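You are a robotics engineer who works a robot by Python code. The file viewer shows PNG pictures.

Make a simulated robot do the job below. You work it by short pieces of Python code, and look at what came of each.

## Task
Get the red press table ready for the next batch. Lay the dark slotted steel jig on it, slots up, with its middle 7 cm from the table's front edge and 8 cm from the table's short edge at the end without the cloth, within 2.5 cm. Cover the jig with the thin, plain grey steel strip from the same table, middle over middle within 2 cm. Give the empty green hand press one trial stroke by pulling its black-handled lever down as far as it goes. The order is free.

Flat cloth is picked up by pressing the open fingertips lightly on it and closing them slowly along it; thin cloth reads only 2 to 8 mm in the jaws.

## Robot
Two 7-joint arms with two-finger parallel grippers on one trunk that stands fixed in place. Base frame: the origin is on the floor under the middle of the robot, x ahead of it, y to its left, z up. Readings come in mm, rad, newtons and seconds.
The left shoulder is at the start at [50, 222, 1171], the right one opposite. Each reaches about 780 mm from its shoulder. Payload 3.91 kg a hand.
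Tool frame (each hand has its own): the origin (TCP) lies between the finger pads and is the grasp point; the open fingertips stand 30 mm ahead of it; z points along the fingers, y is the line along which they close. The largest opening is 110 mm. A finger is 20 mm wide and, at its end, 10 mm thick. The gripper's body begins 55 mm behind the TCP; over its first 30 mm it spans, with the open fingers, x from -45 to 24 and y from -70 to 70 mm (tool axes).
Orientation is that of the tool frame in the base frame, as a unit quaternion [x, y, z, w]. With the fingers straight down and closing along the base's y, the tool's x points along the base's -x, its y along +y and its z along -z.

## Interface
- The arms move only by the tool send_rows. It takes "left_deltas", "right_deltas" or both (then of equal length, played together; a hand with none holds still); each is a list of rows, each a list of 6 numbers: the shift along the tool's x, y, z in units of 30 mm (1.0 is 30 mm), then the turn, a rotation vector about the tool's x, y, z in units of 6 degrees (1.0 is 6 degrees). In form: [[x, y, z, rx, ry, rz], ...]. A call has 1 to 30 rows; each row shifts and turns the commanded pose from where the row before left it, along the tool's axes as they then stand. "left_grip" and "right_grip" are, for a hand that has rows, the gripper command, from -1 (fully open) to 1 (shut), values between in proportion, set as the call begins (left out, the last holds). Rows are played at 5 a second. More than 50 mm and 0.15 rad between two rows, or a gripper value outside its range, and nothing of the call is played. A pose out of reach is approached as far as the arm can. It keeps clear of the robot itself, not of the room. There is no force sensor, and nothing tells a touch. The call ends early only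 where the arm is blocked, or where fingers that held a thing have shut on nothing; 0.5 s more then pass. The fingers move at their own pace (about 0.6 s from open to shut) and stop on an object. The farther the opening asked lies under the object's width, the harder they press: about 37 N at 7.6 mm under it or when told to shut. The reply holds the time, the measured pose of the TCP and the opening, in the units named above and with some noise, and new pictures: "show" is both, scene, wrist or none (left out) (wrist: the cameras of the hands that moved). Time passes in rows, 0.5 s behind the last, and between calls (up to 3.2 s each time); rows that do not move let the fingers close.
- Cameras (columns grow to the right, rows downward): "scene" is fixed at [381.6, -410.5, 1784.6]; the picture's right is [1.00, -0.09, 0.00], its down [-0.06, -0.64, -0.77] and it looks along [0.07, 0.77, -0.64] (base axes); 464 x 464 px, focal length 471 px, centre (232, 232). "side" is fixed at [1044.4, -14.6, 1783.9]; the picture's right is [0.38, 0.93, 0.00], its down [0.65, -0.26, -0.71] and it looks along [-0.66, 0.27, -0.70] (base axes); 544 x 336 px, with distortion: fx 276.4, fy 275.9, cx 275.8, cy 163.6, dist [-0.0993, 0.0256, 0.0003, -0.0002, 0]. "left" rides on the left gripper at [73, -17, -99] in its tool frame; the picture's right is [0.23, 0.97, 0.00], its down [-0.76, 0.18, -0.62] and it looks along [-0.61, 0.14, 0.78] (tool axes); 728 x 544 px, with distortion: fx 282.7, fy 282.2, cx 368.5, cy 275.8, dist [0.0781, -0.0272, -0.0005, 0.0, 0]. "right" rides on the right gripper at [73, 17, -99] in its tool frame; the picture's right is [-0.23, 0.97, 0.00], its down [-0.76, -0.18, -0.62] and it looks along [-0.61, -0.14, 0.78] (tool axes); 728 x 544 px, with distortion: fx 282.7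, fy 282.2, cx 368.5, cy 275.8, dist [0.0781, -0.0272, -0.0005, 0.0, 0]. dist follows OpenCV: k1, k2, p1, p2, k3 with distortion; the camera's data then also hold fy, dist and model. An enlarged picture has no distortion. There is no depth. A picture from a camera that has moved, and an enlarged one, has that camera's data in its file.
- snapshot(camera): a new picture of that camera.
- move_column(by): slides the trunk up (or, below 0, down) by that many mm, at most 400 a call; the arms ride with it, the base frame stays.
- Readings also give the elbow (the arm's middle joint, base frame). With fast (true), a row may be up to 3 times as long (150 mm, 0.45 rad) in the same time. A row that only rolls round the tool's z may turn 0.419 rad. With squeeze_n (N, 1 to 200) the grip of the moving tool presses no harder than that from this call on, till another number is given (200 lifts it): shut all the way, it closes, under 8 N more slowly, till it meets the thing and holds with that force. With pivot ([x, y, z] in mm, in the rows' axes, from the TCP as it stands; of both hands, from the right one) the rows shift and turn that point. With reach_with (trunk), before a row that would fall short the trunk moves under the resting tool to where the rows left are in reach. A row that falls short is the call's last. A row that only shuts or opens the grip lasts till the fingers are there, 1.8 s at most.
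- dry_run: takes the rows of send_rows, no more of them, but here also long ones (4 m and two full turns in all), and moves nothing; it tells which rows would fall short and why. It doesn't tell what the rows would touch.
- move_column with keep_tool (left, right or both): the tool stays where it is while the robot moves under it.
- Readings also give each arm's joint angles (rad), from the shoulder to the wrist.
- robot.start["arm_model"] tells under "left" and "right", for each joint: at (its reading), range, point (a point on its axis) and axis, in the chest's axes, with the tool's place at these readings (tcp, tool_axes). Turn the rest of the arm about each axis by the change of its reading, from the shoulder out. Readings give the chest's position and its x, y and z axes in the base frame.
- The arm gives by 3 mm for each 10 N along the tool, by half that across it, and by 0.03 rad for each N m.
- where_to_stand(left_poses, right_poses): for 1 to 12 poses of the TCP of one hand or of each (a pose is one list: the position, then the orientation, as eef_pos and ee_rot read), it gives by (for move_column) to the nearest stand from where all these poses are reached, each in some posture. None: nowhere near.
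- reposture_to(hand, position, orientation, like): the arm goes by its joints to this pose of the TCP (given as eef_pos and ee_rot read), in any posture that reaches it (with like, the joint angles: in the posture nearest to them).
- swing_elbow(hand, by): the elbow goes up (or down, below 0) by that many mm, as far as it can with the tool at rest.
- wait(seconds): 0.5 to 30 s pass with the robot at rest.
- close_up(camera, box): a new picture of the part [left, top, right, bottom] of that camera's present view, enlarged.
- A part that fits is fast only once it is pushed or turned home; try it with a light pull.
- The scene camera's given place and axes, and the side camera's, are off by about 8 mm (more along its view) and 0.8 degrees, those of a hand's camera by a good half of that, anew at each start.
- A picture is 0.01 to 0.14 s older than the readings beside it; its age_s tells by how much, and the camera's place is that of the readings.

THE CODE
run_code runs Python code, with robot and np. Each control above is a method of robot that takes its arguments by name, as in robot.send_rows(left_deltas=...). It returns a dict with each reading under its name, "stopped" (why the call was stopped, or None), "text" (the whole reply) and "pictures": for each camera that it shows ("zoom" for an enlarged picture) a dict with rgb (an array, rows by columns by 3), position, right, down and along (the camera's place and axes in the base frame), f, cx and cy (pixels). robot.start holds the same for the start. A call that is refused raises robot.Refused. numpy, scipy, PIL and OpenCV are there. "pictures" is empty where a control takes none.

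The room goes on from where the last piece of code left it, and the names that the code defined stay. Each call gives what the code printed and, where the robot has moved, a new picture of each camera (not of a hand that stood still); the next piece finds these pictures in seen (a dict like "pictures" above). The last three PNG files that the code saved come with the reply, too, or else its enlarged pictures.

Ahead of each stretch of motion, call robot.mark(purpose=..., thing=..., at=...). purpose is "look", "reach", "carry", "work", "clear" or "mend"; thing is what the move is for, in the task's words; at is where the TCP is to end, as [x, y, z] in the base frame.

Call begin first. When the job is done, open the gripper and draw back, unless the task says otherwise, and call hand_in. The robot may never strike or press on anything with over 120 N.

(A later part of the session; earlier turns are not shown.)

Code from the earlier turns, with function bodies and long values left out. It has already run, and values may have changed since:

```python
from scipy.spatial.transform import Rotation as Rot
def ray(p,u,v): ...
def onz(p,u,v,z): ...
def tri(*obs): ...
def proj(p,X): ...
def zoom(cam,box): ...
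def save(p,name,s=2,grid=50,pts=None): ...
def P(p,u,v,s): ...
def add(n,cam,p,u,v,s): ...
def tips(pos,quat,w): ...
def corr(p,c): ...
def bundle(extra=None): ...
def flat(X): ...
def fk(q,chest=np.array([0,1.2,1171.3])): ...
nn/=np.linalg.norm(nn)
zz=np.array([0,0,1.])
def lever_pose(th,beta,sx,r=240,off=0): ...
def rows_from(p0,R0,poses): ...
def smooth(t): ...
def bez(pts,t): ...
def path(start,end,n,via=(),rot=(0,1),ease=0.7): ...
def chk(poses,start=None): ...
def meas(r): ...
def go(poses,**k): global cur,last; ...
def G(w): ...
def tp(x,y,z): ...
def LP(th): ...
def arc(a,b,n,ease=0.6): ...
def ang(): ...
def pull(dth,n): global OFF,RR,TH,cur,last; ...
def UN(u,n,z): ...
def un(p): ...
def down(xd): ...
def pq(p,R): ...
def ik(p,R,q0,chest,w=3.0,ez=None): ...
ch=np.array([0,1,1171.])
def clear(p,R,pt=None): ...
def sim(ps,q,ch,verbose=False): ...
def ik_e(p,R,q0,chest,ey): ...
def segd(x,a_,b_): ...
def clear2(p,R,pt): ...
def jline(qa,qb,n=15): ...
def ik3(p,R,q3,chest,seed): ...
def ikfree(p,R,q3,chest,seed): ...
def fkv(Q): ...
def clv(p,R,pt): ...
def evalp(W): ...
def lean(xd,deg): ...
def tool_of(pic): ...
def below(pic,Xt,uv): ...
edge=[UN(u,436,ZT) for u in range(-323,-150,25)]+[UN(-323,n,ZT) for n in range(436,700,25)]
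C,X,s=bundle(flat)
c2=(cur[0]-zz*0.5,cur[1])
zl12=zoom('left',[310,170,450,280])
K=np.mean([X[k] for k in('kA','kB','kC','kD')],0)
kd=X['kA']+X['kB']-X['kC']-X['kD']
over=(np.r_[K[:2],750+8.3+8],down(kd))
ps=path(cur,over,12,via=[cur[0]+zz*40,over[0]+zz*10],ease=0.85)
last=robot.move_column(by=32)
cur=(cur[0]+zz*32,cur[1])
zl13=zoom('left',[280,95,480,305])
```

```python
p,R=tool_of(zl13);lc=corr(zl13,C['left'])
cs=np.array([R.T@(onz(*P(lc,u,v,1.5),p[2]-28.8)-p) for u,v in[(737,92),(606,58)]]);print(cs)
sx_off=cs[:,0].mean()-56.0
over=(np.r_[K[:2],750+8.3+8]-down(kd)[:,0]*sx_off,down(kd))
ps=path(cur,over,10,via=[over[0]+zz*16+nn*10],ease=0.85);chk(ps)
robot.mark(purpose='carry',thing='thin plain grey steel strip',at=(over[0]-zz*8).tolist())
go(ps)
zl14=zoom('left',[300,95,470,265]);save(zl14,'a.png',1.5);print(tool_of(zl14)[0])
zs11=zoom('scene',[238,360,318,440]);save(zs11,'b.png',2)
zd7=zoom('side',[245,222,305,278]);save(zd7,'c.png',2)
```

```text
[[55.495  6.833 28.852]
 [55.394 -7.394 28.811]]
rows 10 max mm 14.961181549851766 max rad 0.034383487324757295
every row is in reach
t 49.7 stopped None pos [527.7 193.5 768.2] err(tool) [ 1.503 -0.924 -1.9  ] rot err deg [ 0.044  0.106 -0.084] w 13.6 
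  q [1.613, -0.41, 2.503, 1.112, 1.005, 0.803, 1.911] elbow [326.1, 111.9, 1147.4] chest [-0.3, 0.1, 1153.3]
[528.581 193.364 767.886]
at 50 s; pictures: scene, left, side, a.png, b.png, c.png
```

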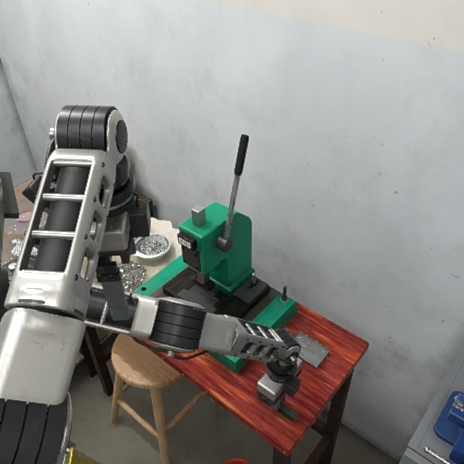

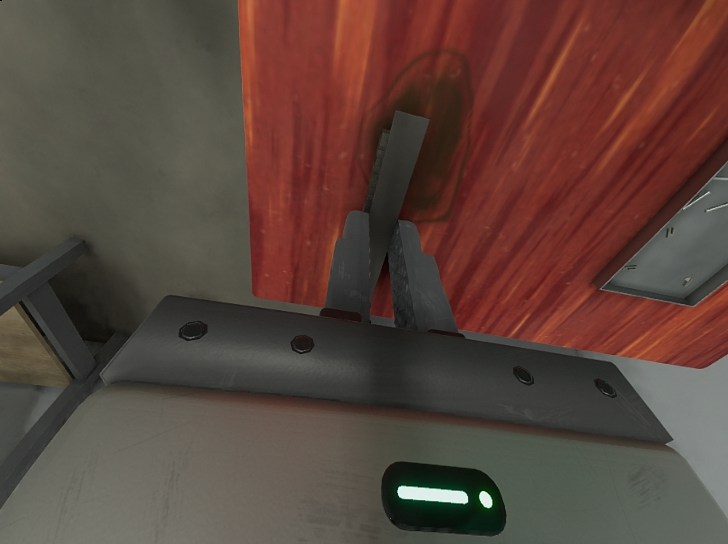

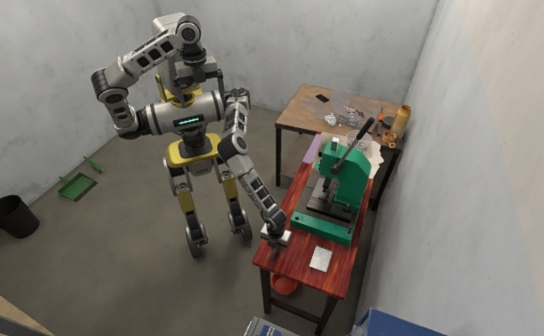

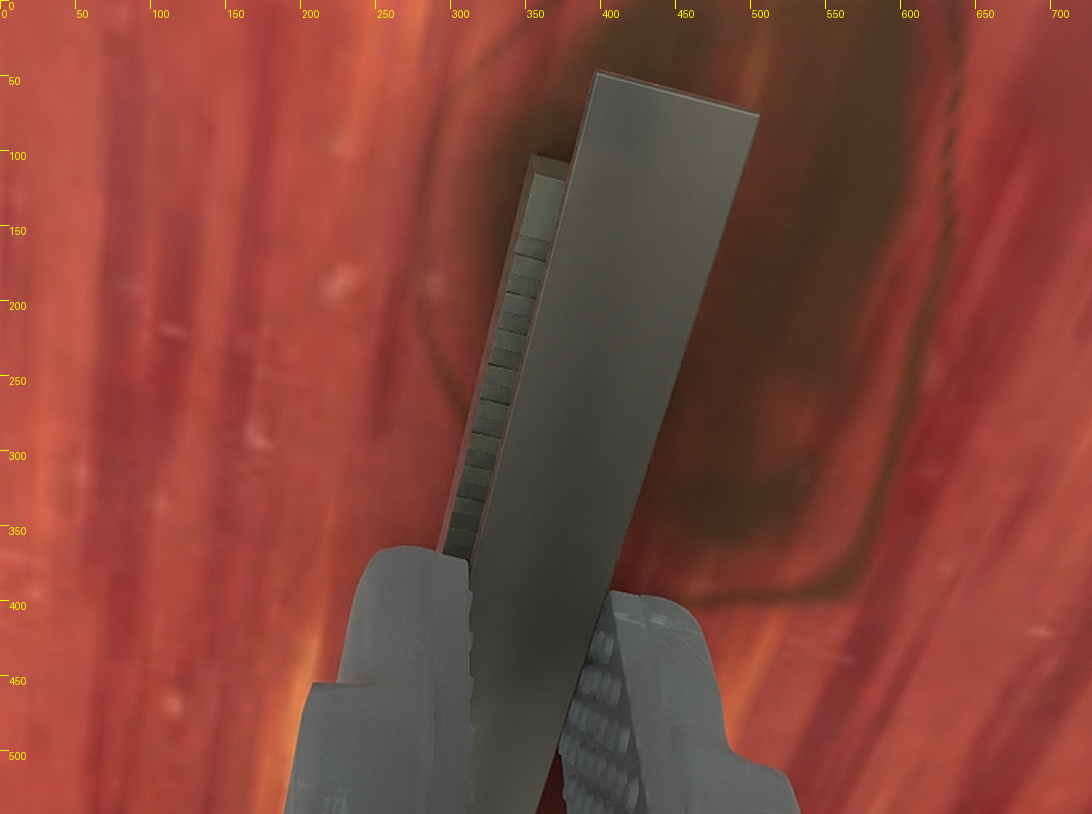

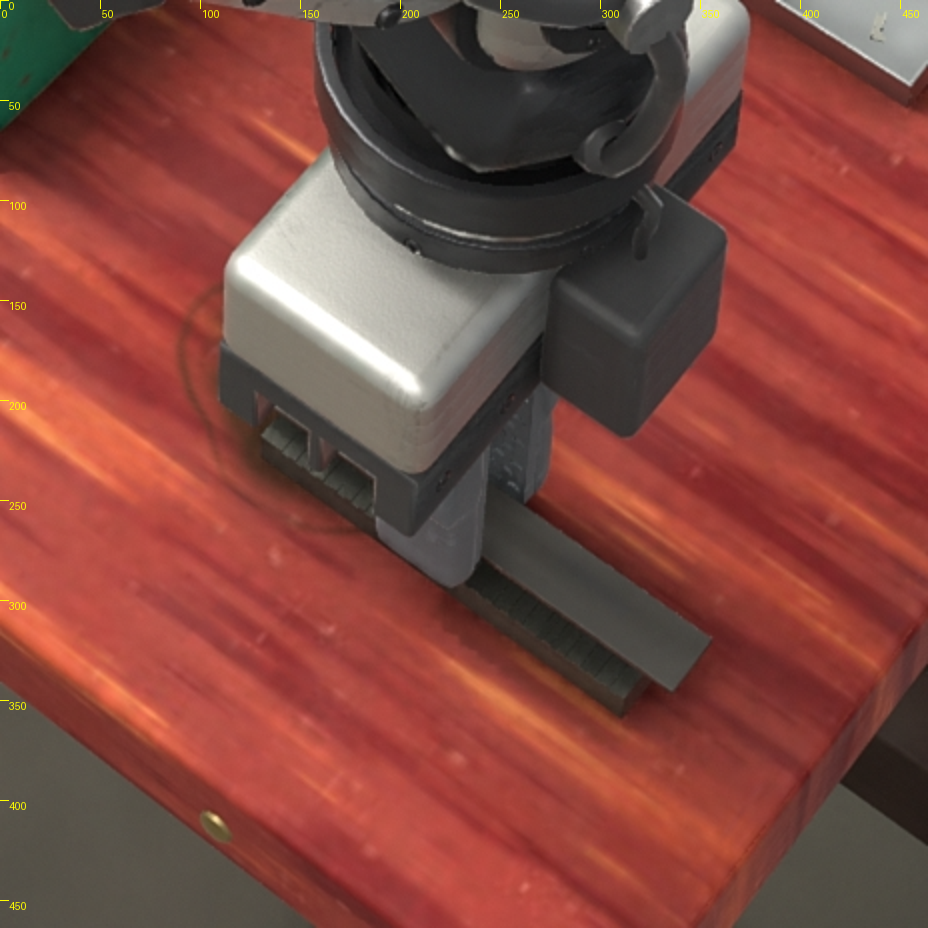

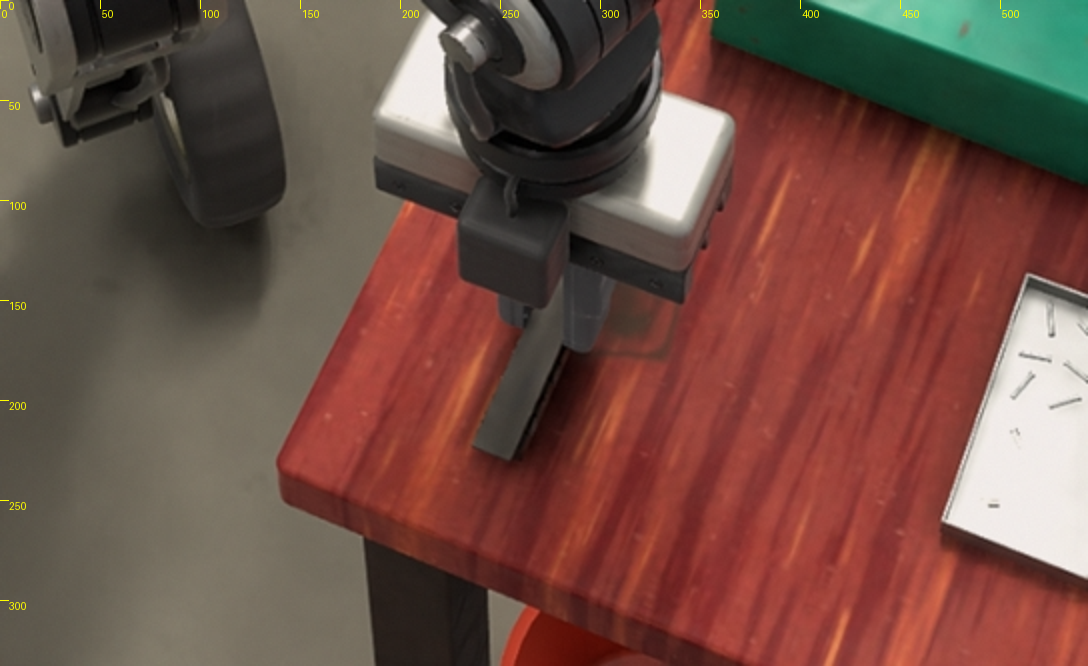

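```python
p,R=tool_of(zl14);lc=corr(zl14,C['left'])
st=np.array([R.T@(onz(*P(lc,u,v,1.5),p[2]-28.8)-p) for u,v in[(760,116),(597,73),(475,556)]])
jg=np.array([R.T@(onz(*P(lc,u,v,1.5),728.2)-p) for u,v in[(535,174),(443,552)]]);print(st,jg)
dy=(jg[:,1].mean()+8.75)-(st[1:,1].mean()+7.1);dx=(jg[0,0]-46)-(st[1,0]-56)
yaw=np.arctan2(*(jg[0]-jg[1])[1::-1])-np.arctan2(*(st[1]-st[2])[1::-1]);print(dx,dy,np.degrees(yaw))
assert abs(dx)<5 and abs(dy)<4 and abs(yaw)<0.03
e=(cur[0]+cur[1]@np.array([dx,dy,9.6]),cur[1]@Rot.from_rotvec([0,0,yaw]).as_matrix())
robot.mark(purpose='carry',thing='thin plain grey steel strip',at=e[0].tolist())
go(path(cur,e,5,via=[cur[0]+cur[1]@np.array([dx,dy,3])],ease=0.9))
zl15=zoom('left',[300,95,470,265]);save(zl15,'a.png',1.5);print(tool_of(zl15)[0])
save(zoom('scene',[238,360,318,440]),'b.png',2)
```

```text
[[55.373  6.985 28.831]
 [55.319 -7.305 28.816]
 [10.643 -7.082 28.797]] [[44.505 -9.285 39.696]
 [ 5.068 -9.33  39.679]]
-0.814268578885958 -0.4640405314685321 0.35221059257506576
t 51.1 stopped None pos [528.9 193.  759.2] err(tool) [ 1.115  0.025 -2.5  ] rot err deg [-0.256 -0.018  0.075] w 13.6 
  q [1.585, -0.403, 2.496, 1.084, 1.005, 0.798, 1.913] elbow [328.8, 115.1, 1141.3] chest [-0.1, -0.0, 1154.8]
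[529.069 193.084 759.911]
at 51 s; pictures: scene, left, side, a.png, b.png
```

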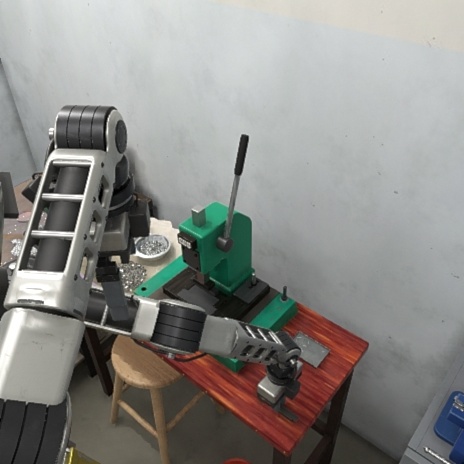

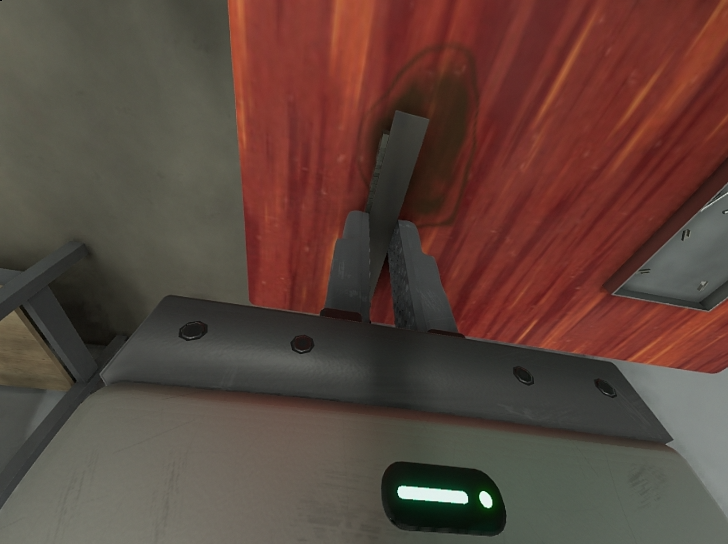

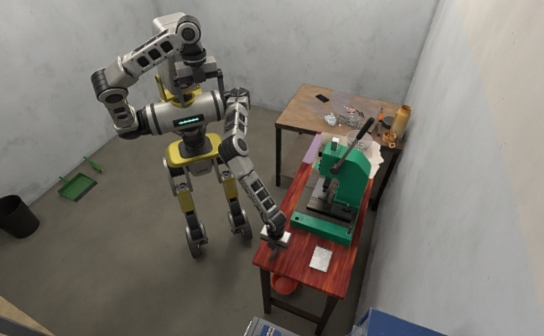

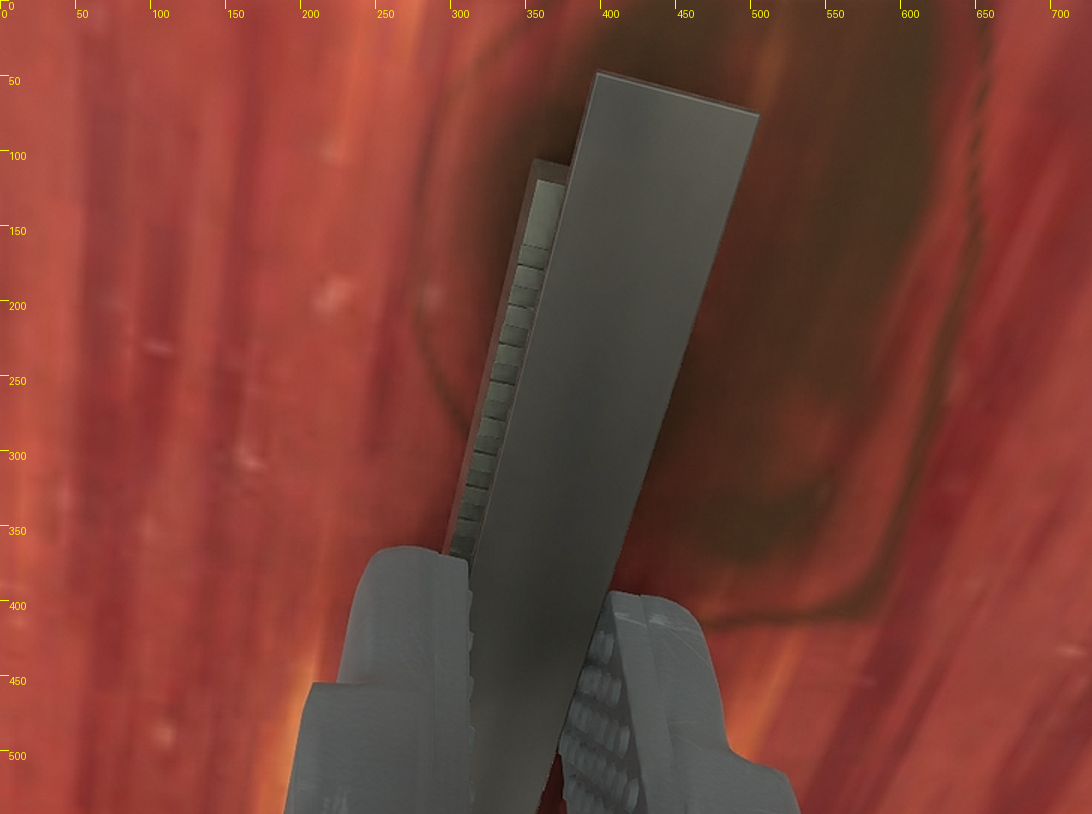

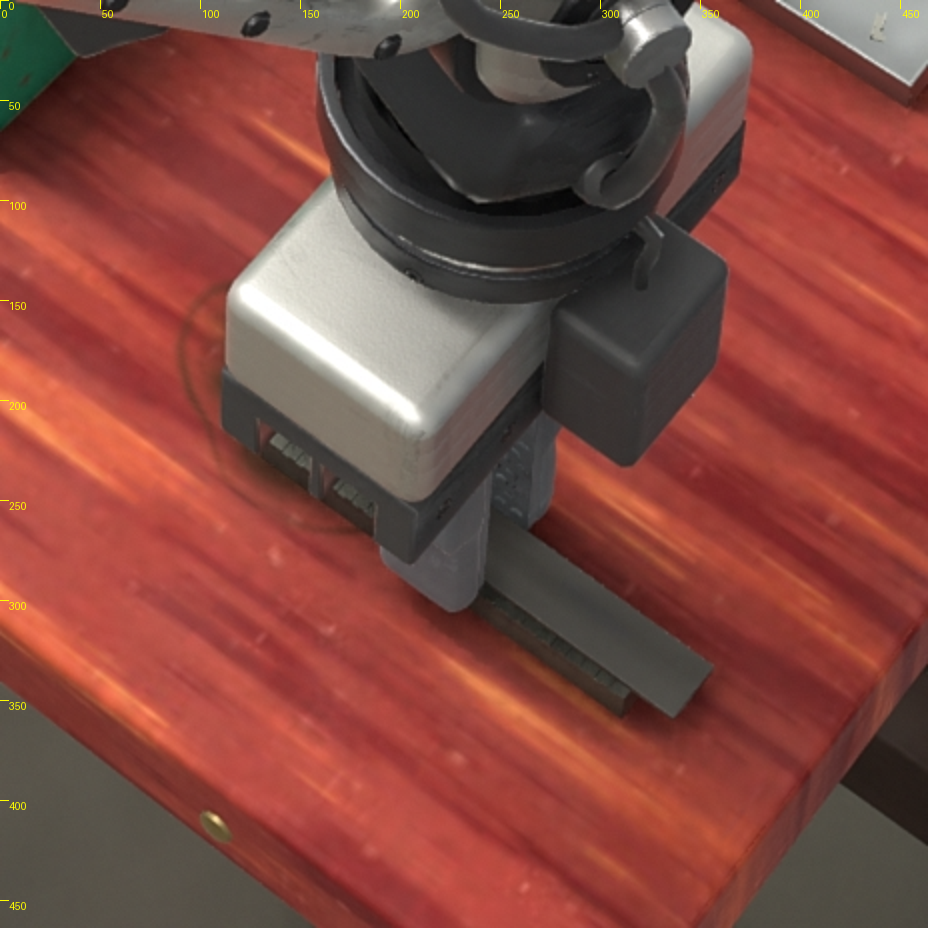

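```python
e=(cur[0]+cur[1]@np.array([0,-0.9,1.2]),cur[1])
robot.mark(purpose='carry',thing='thin plain grey steel strip',at=e[0].tolist())
go([e])
out=(cur[0]+zz*130+np.array([10,45,0]),cur[1])
ps=[cur,cur,cur]+path(cur,out,9,via=[cur[0]+zz*45],ease=0.8);chk(ps)
robot.mark(purpose='clear',thing='thin plain grey steel strip',at=out[0].tolist())
go(ps,left_grip=G(50))
zs12=zoom('scene',[235,365,325,462]);save(corr(zs12,C['scene']),'a.png',2,pts=edge+[X[k] for k in('kA','kB','kC','kD')])
zd8=zoom('side',[245,222,305,278]);save(corr(zd8,C['side']),'b.png',2,pts=edge)
zl16=zoom('left',[220,80,440,270]);save(zl16,'c.png',1.5)
```

```text
t 51.4 stopped None pos [529.  193.  759.2] err(tool) [ 1.044  0.996 -3.7  ] rot err deg [-0.256 -0.018  0.075] w 13.6 
  q [1.583, -0.403, 2.496, 1.082, 1.004, 0.798, 1.915] elbow [328.8, 115.1, 1141.3] chest [-0.2, -0.0, 1154.8]
rows 12 max mm 21.56160163626153 max rad 0.0
every row is in reach
t 54.4 stopped None pos [538.5 236.4 884.7] err(tool) [ 0.261 -0.486  0.8  ] rot err deg [-0.362  0.026 -0.031] w 49.7 
  q [1.888, -0.386, 2.478, 1.274, 0.958, 0.97, 1.799] elbow [321.5, 121.9, 1227.9] chest [0.2, 0.1, 1155.3]
at 54 s; pictures: scene, left, side, a.png, b.png, c.png
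```

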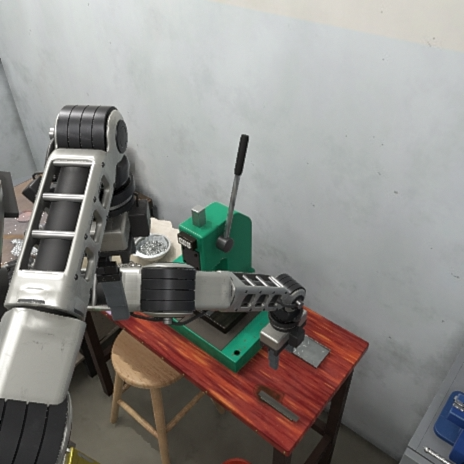

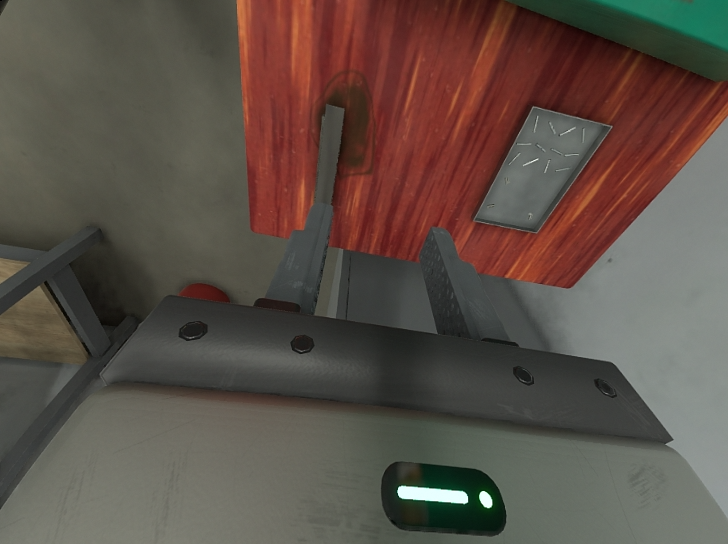

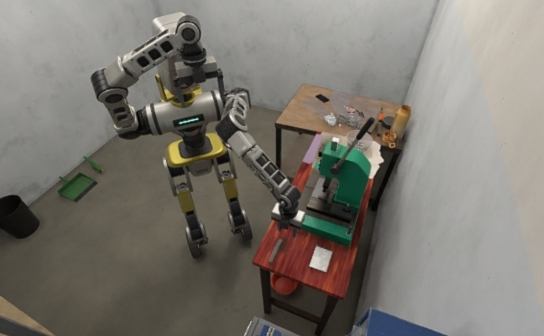

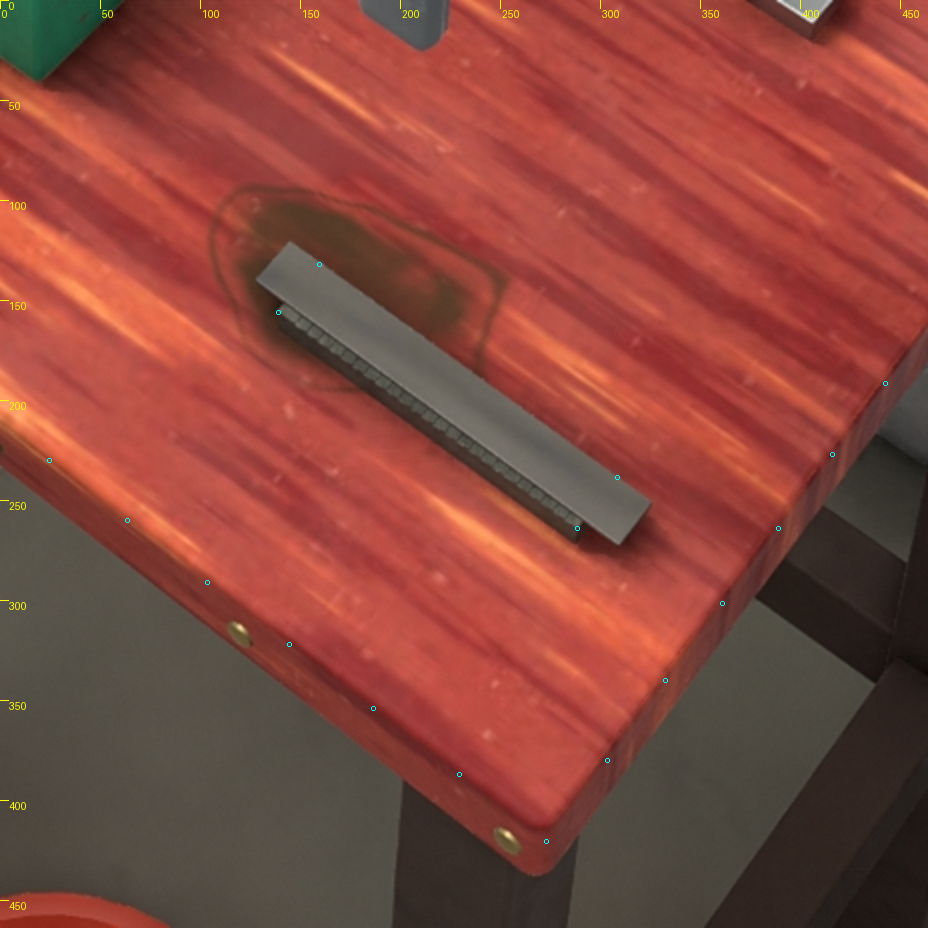

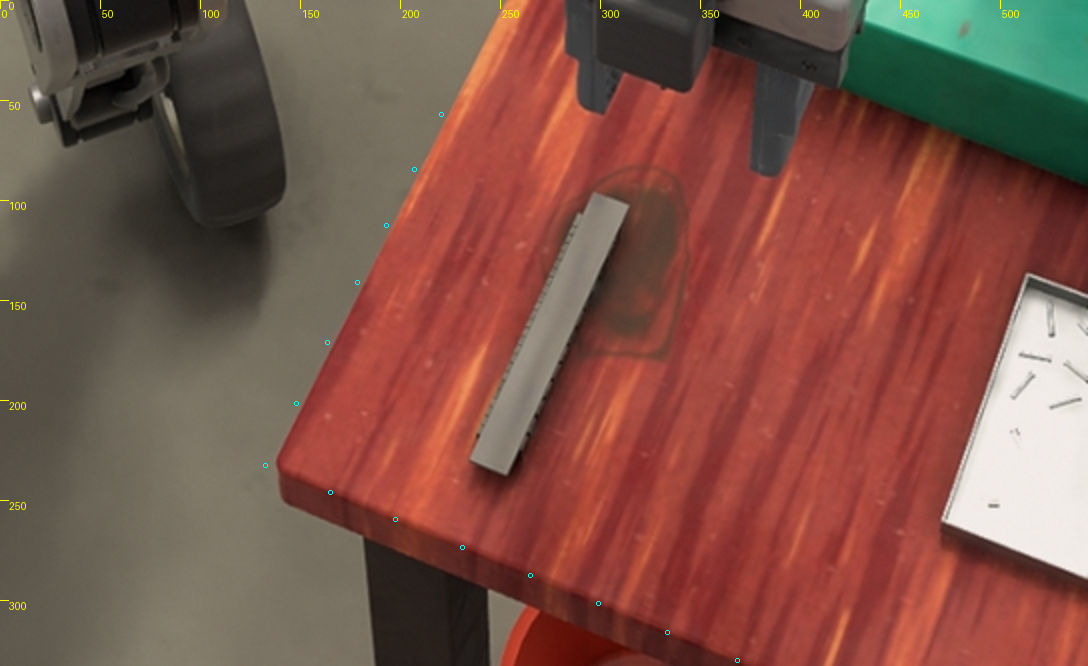

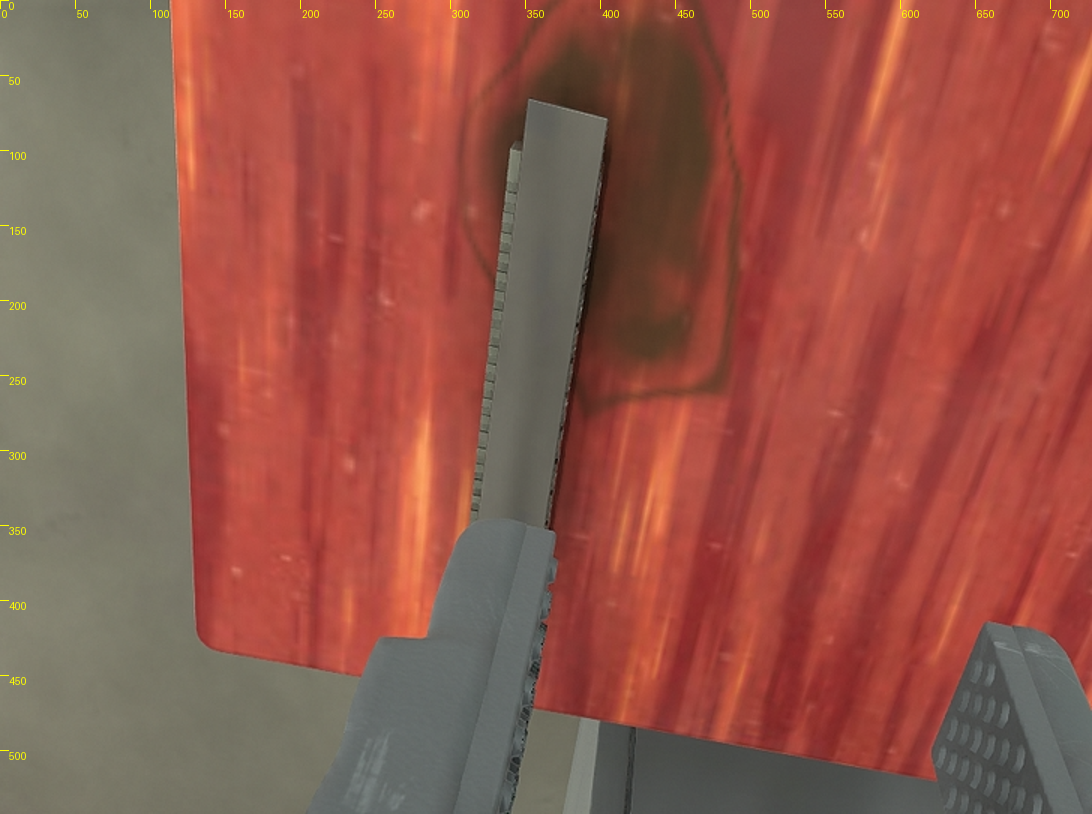

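```python
lc=corr(zl16,C['left']);sc=corr(zs12,C['scene'])
fe=np.mean([un(onz(*P(lc,u,v,1.5),719))[1] for u,v in[(172,40),(183,300),(195,600)]]);se=np.mean([un(onz(*P(lc,u,v,1.5),719))[0] for u,v in[(230,653),(350,675),(700,737)]])
jB=un(onz(*P(lc,511,148,1.5),728.2));print('jig middle from front, short edge',jB[1]+8.5-fe,jB[0]-46-se)
sm=np.mean([onz(*P(sc,u,v,2),729.8) for u,v in[(291,241),(256,280),(618,545),(651,503)]],0);print('strip - jig',un(sm)-un(K))
save(zoom('right',[580,30,727,200]),'a.png',1.2)
```

```text
jig middle from front, short edge 71.48521656661336 80.9518498371275
strip - jig [-0.779  0.845  1.792]
at 54 s; pictures: a.png
```

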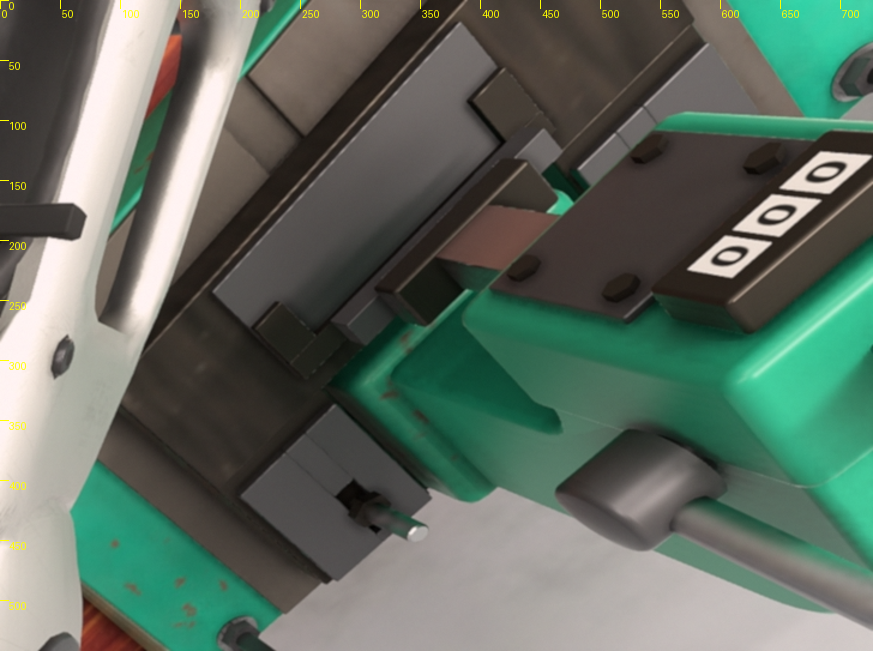

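Request:
hand_in()

```text
Handed in.
```

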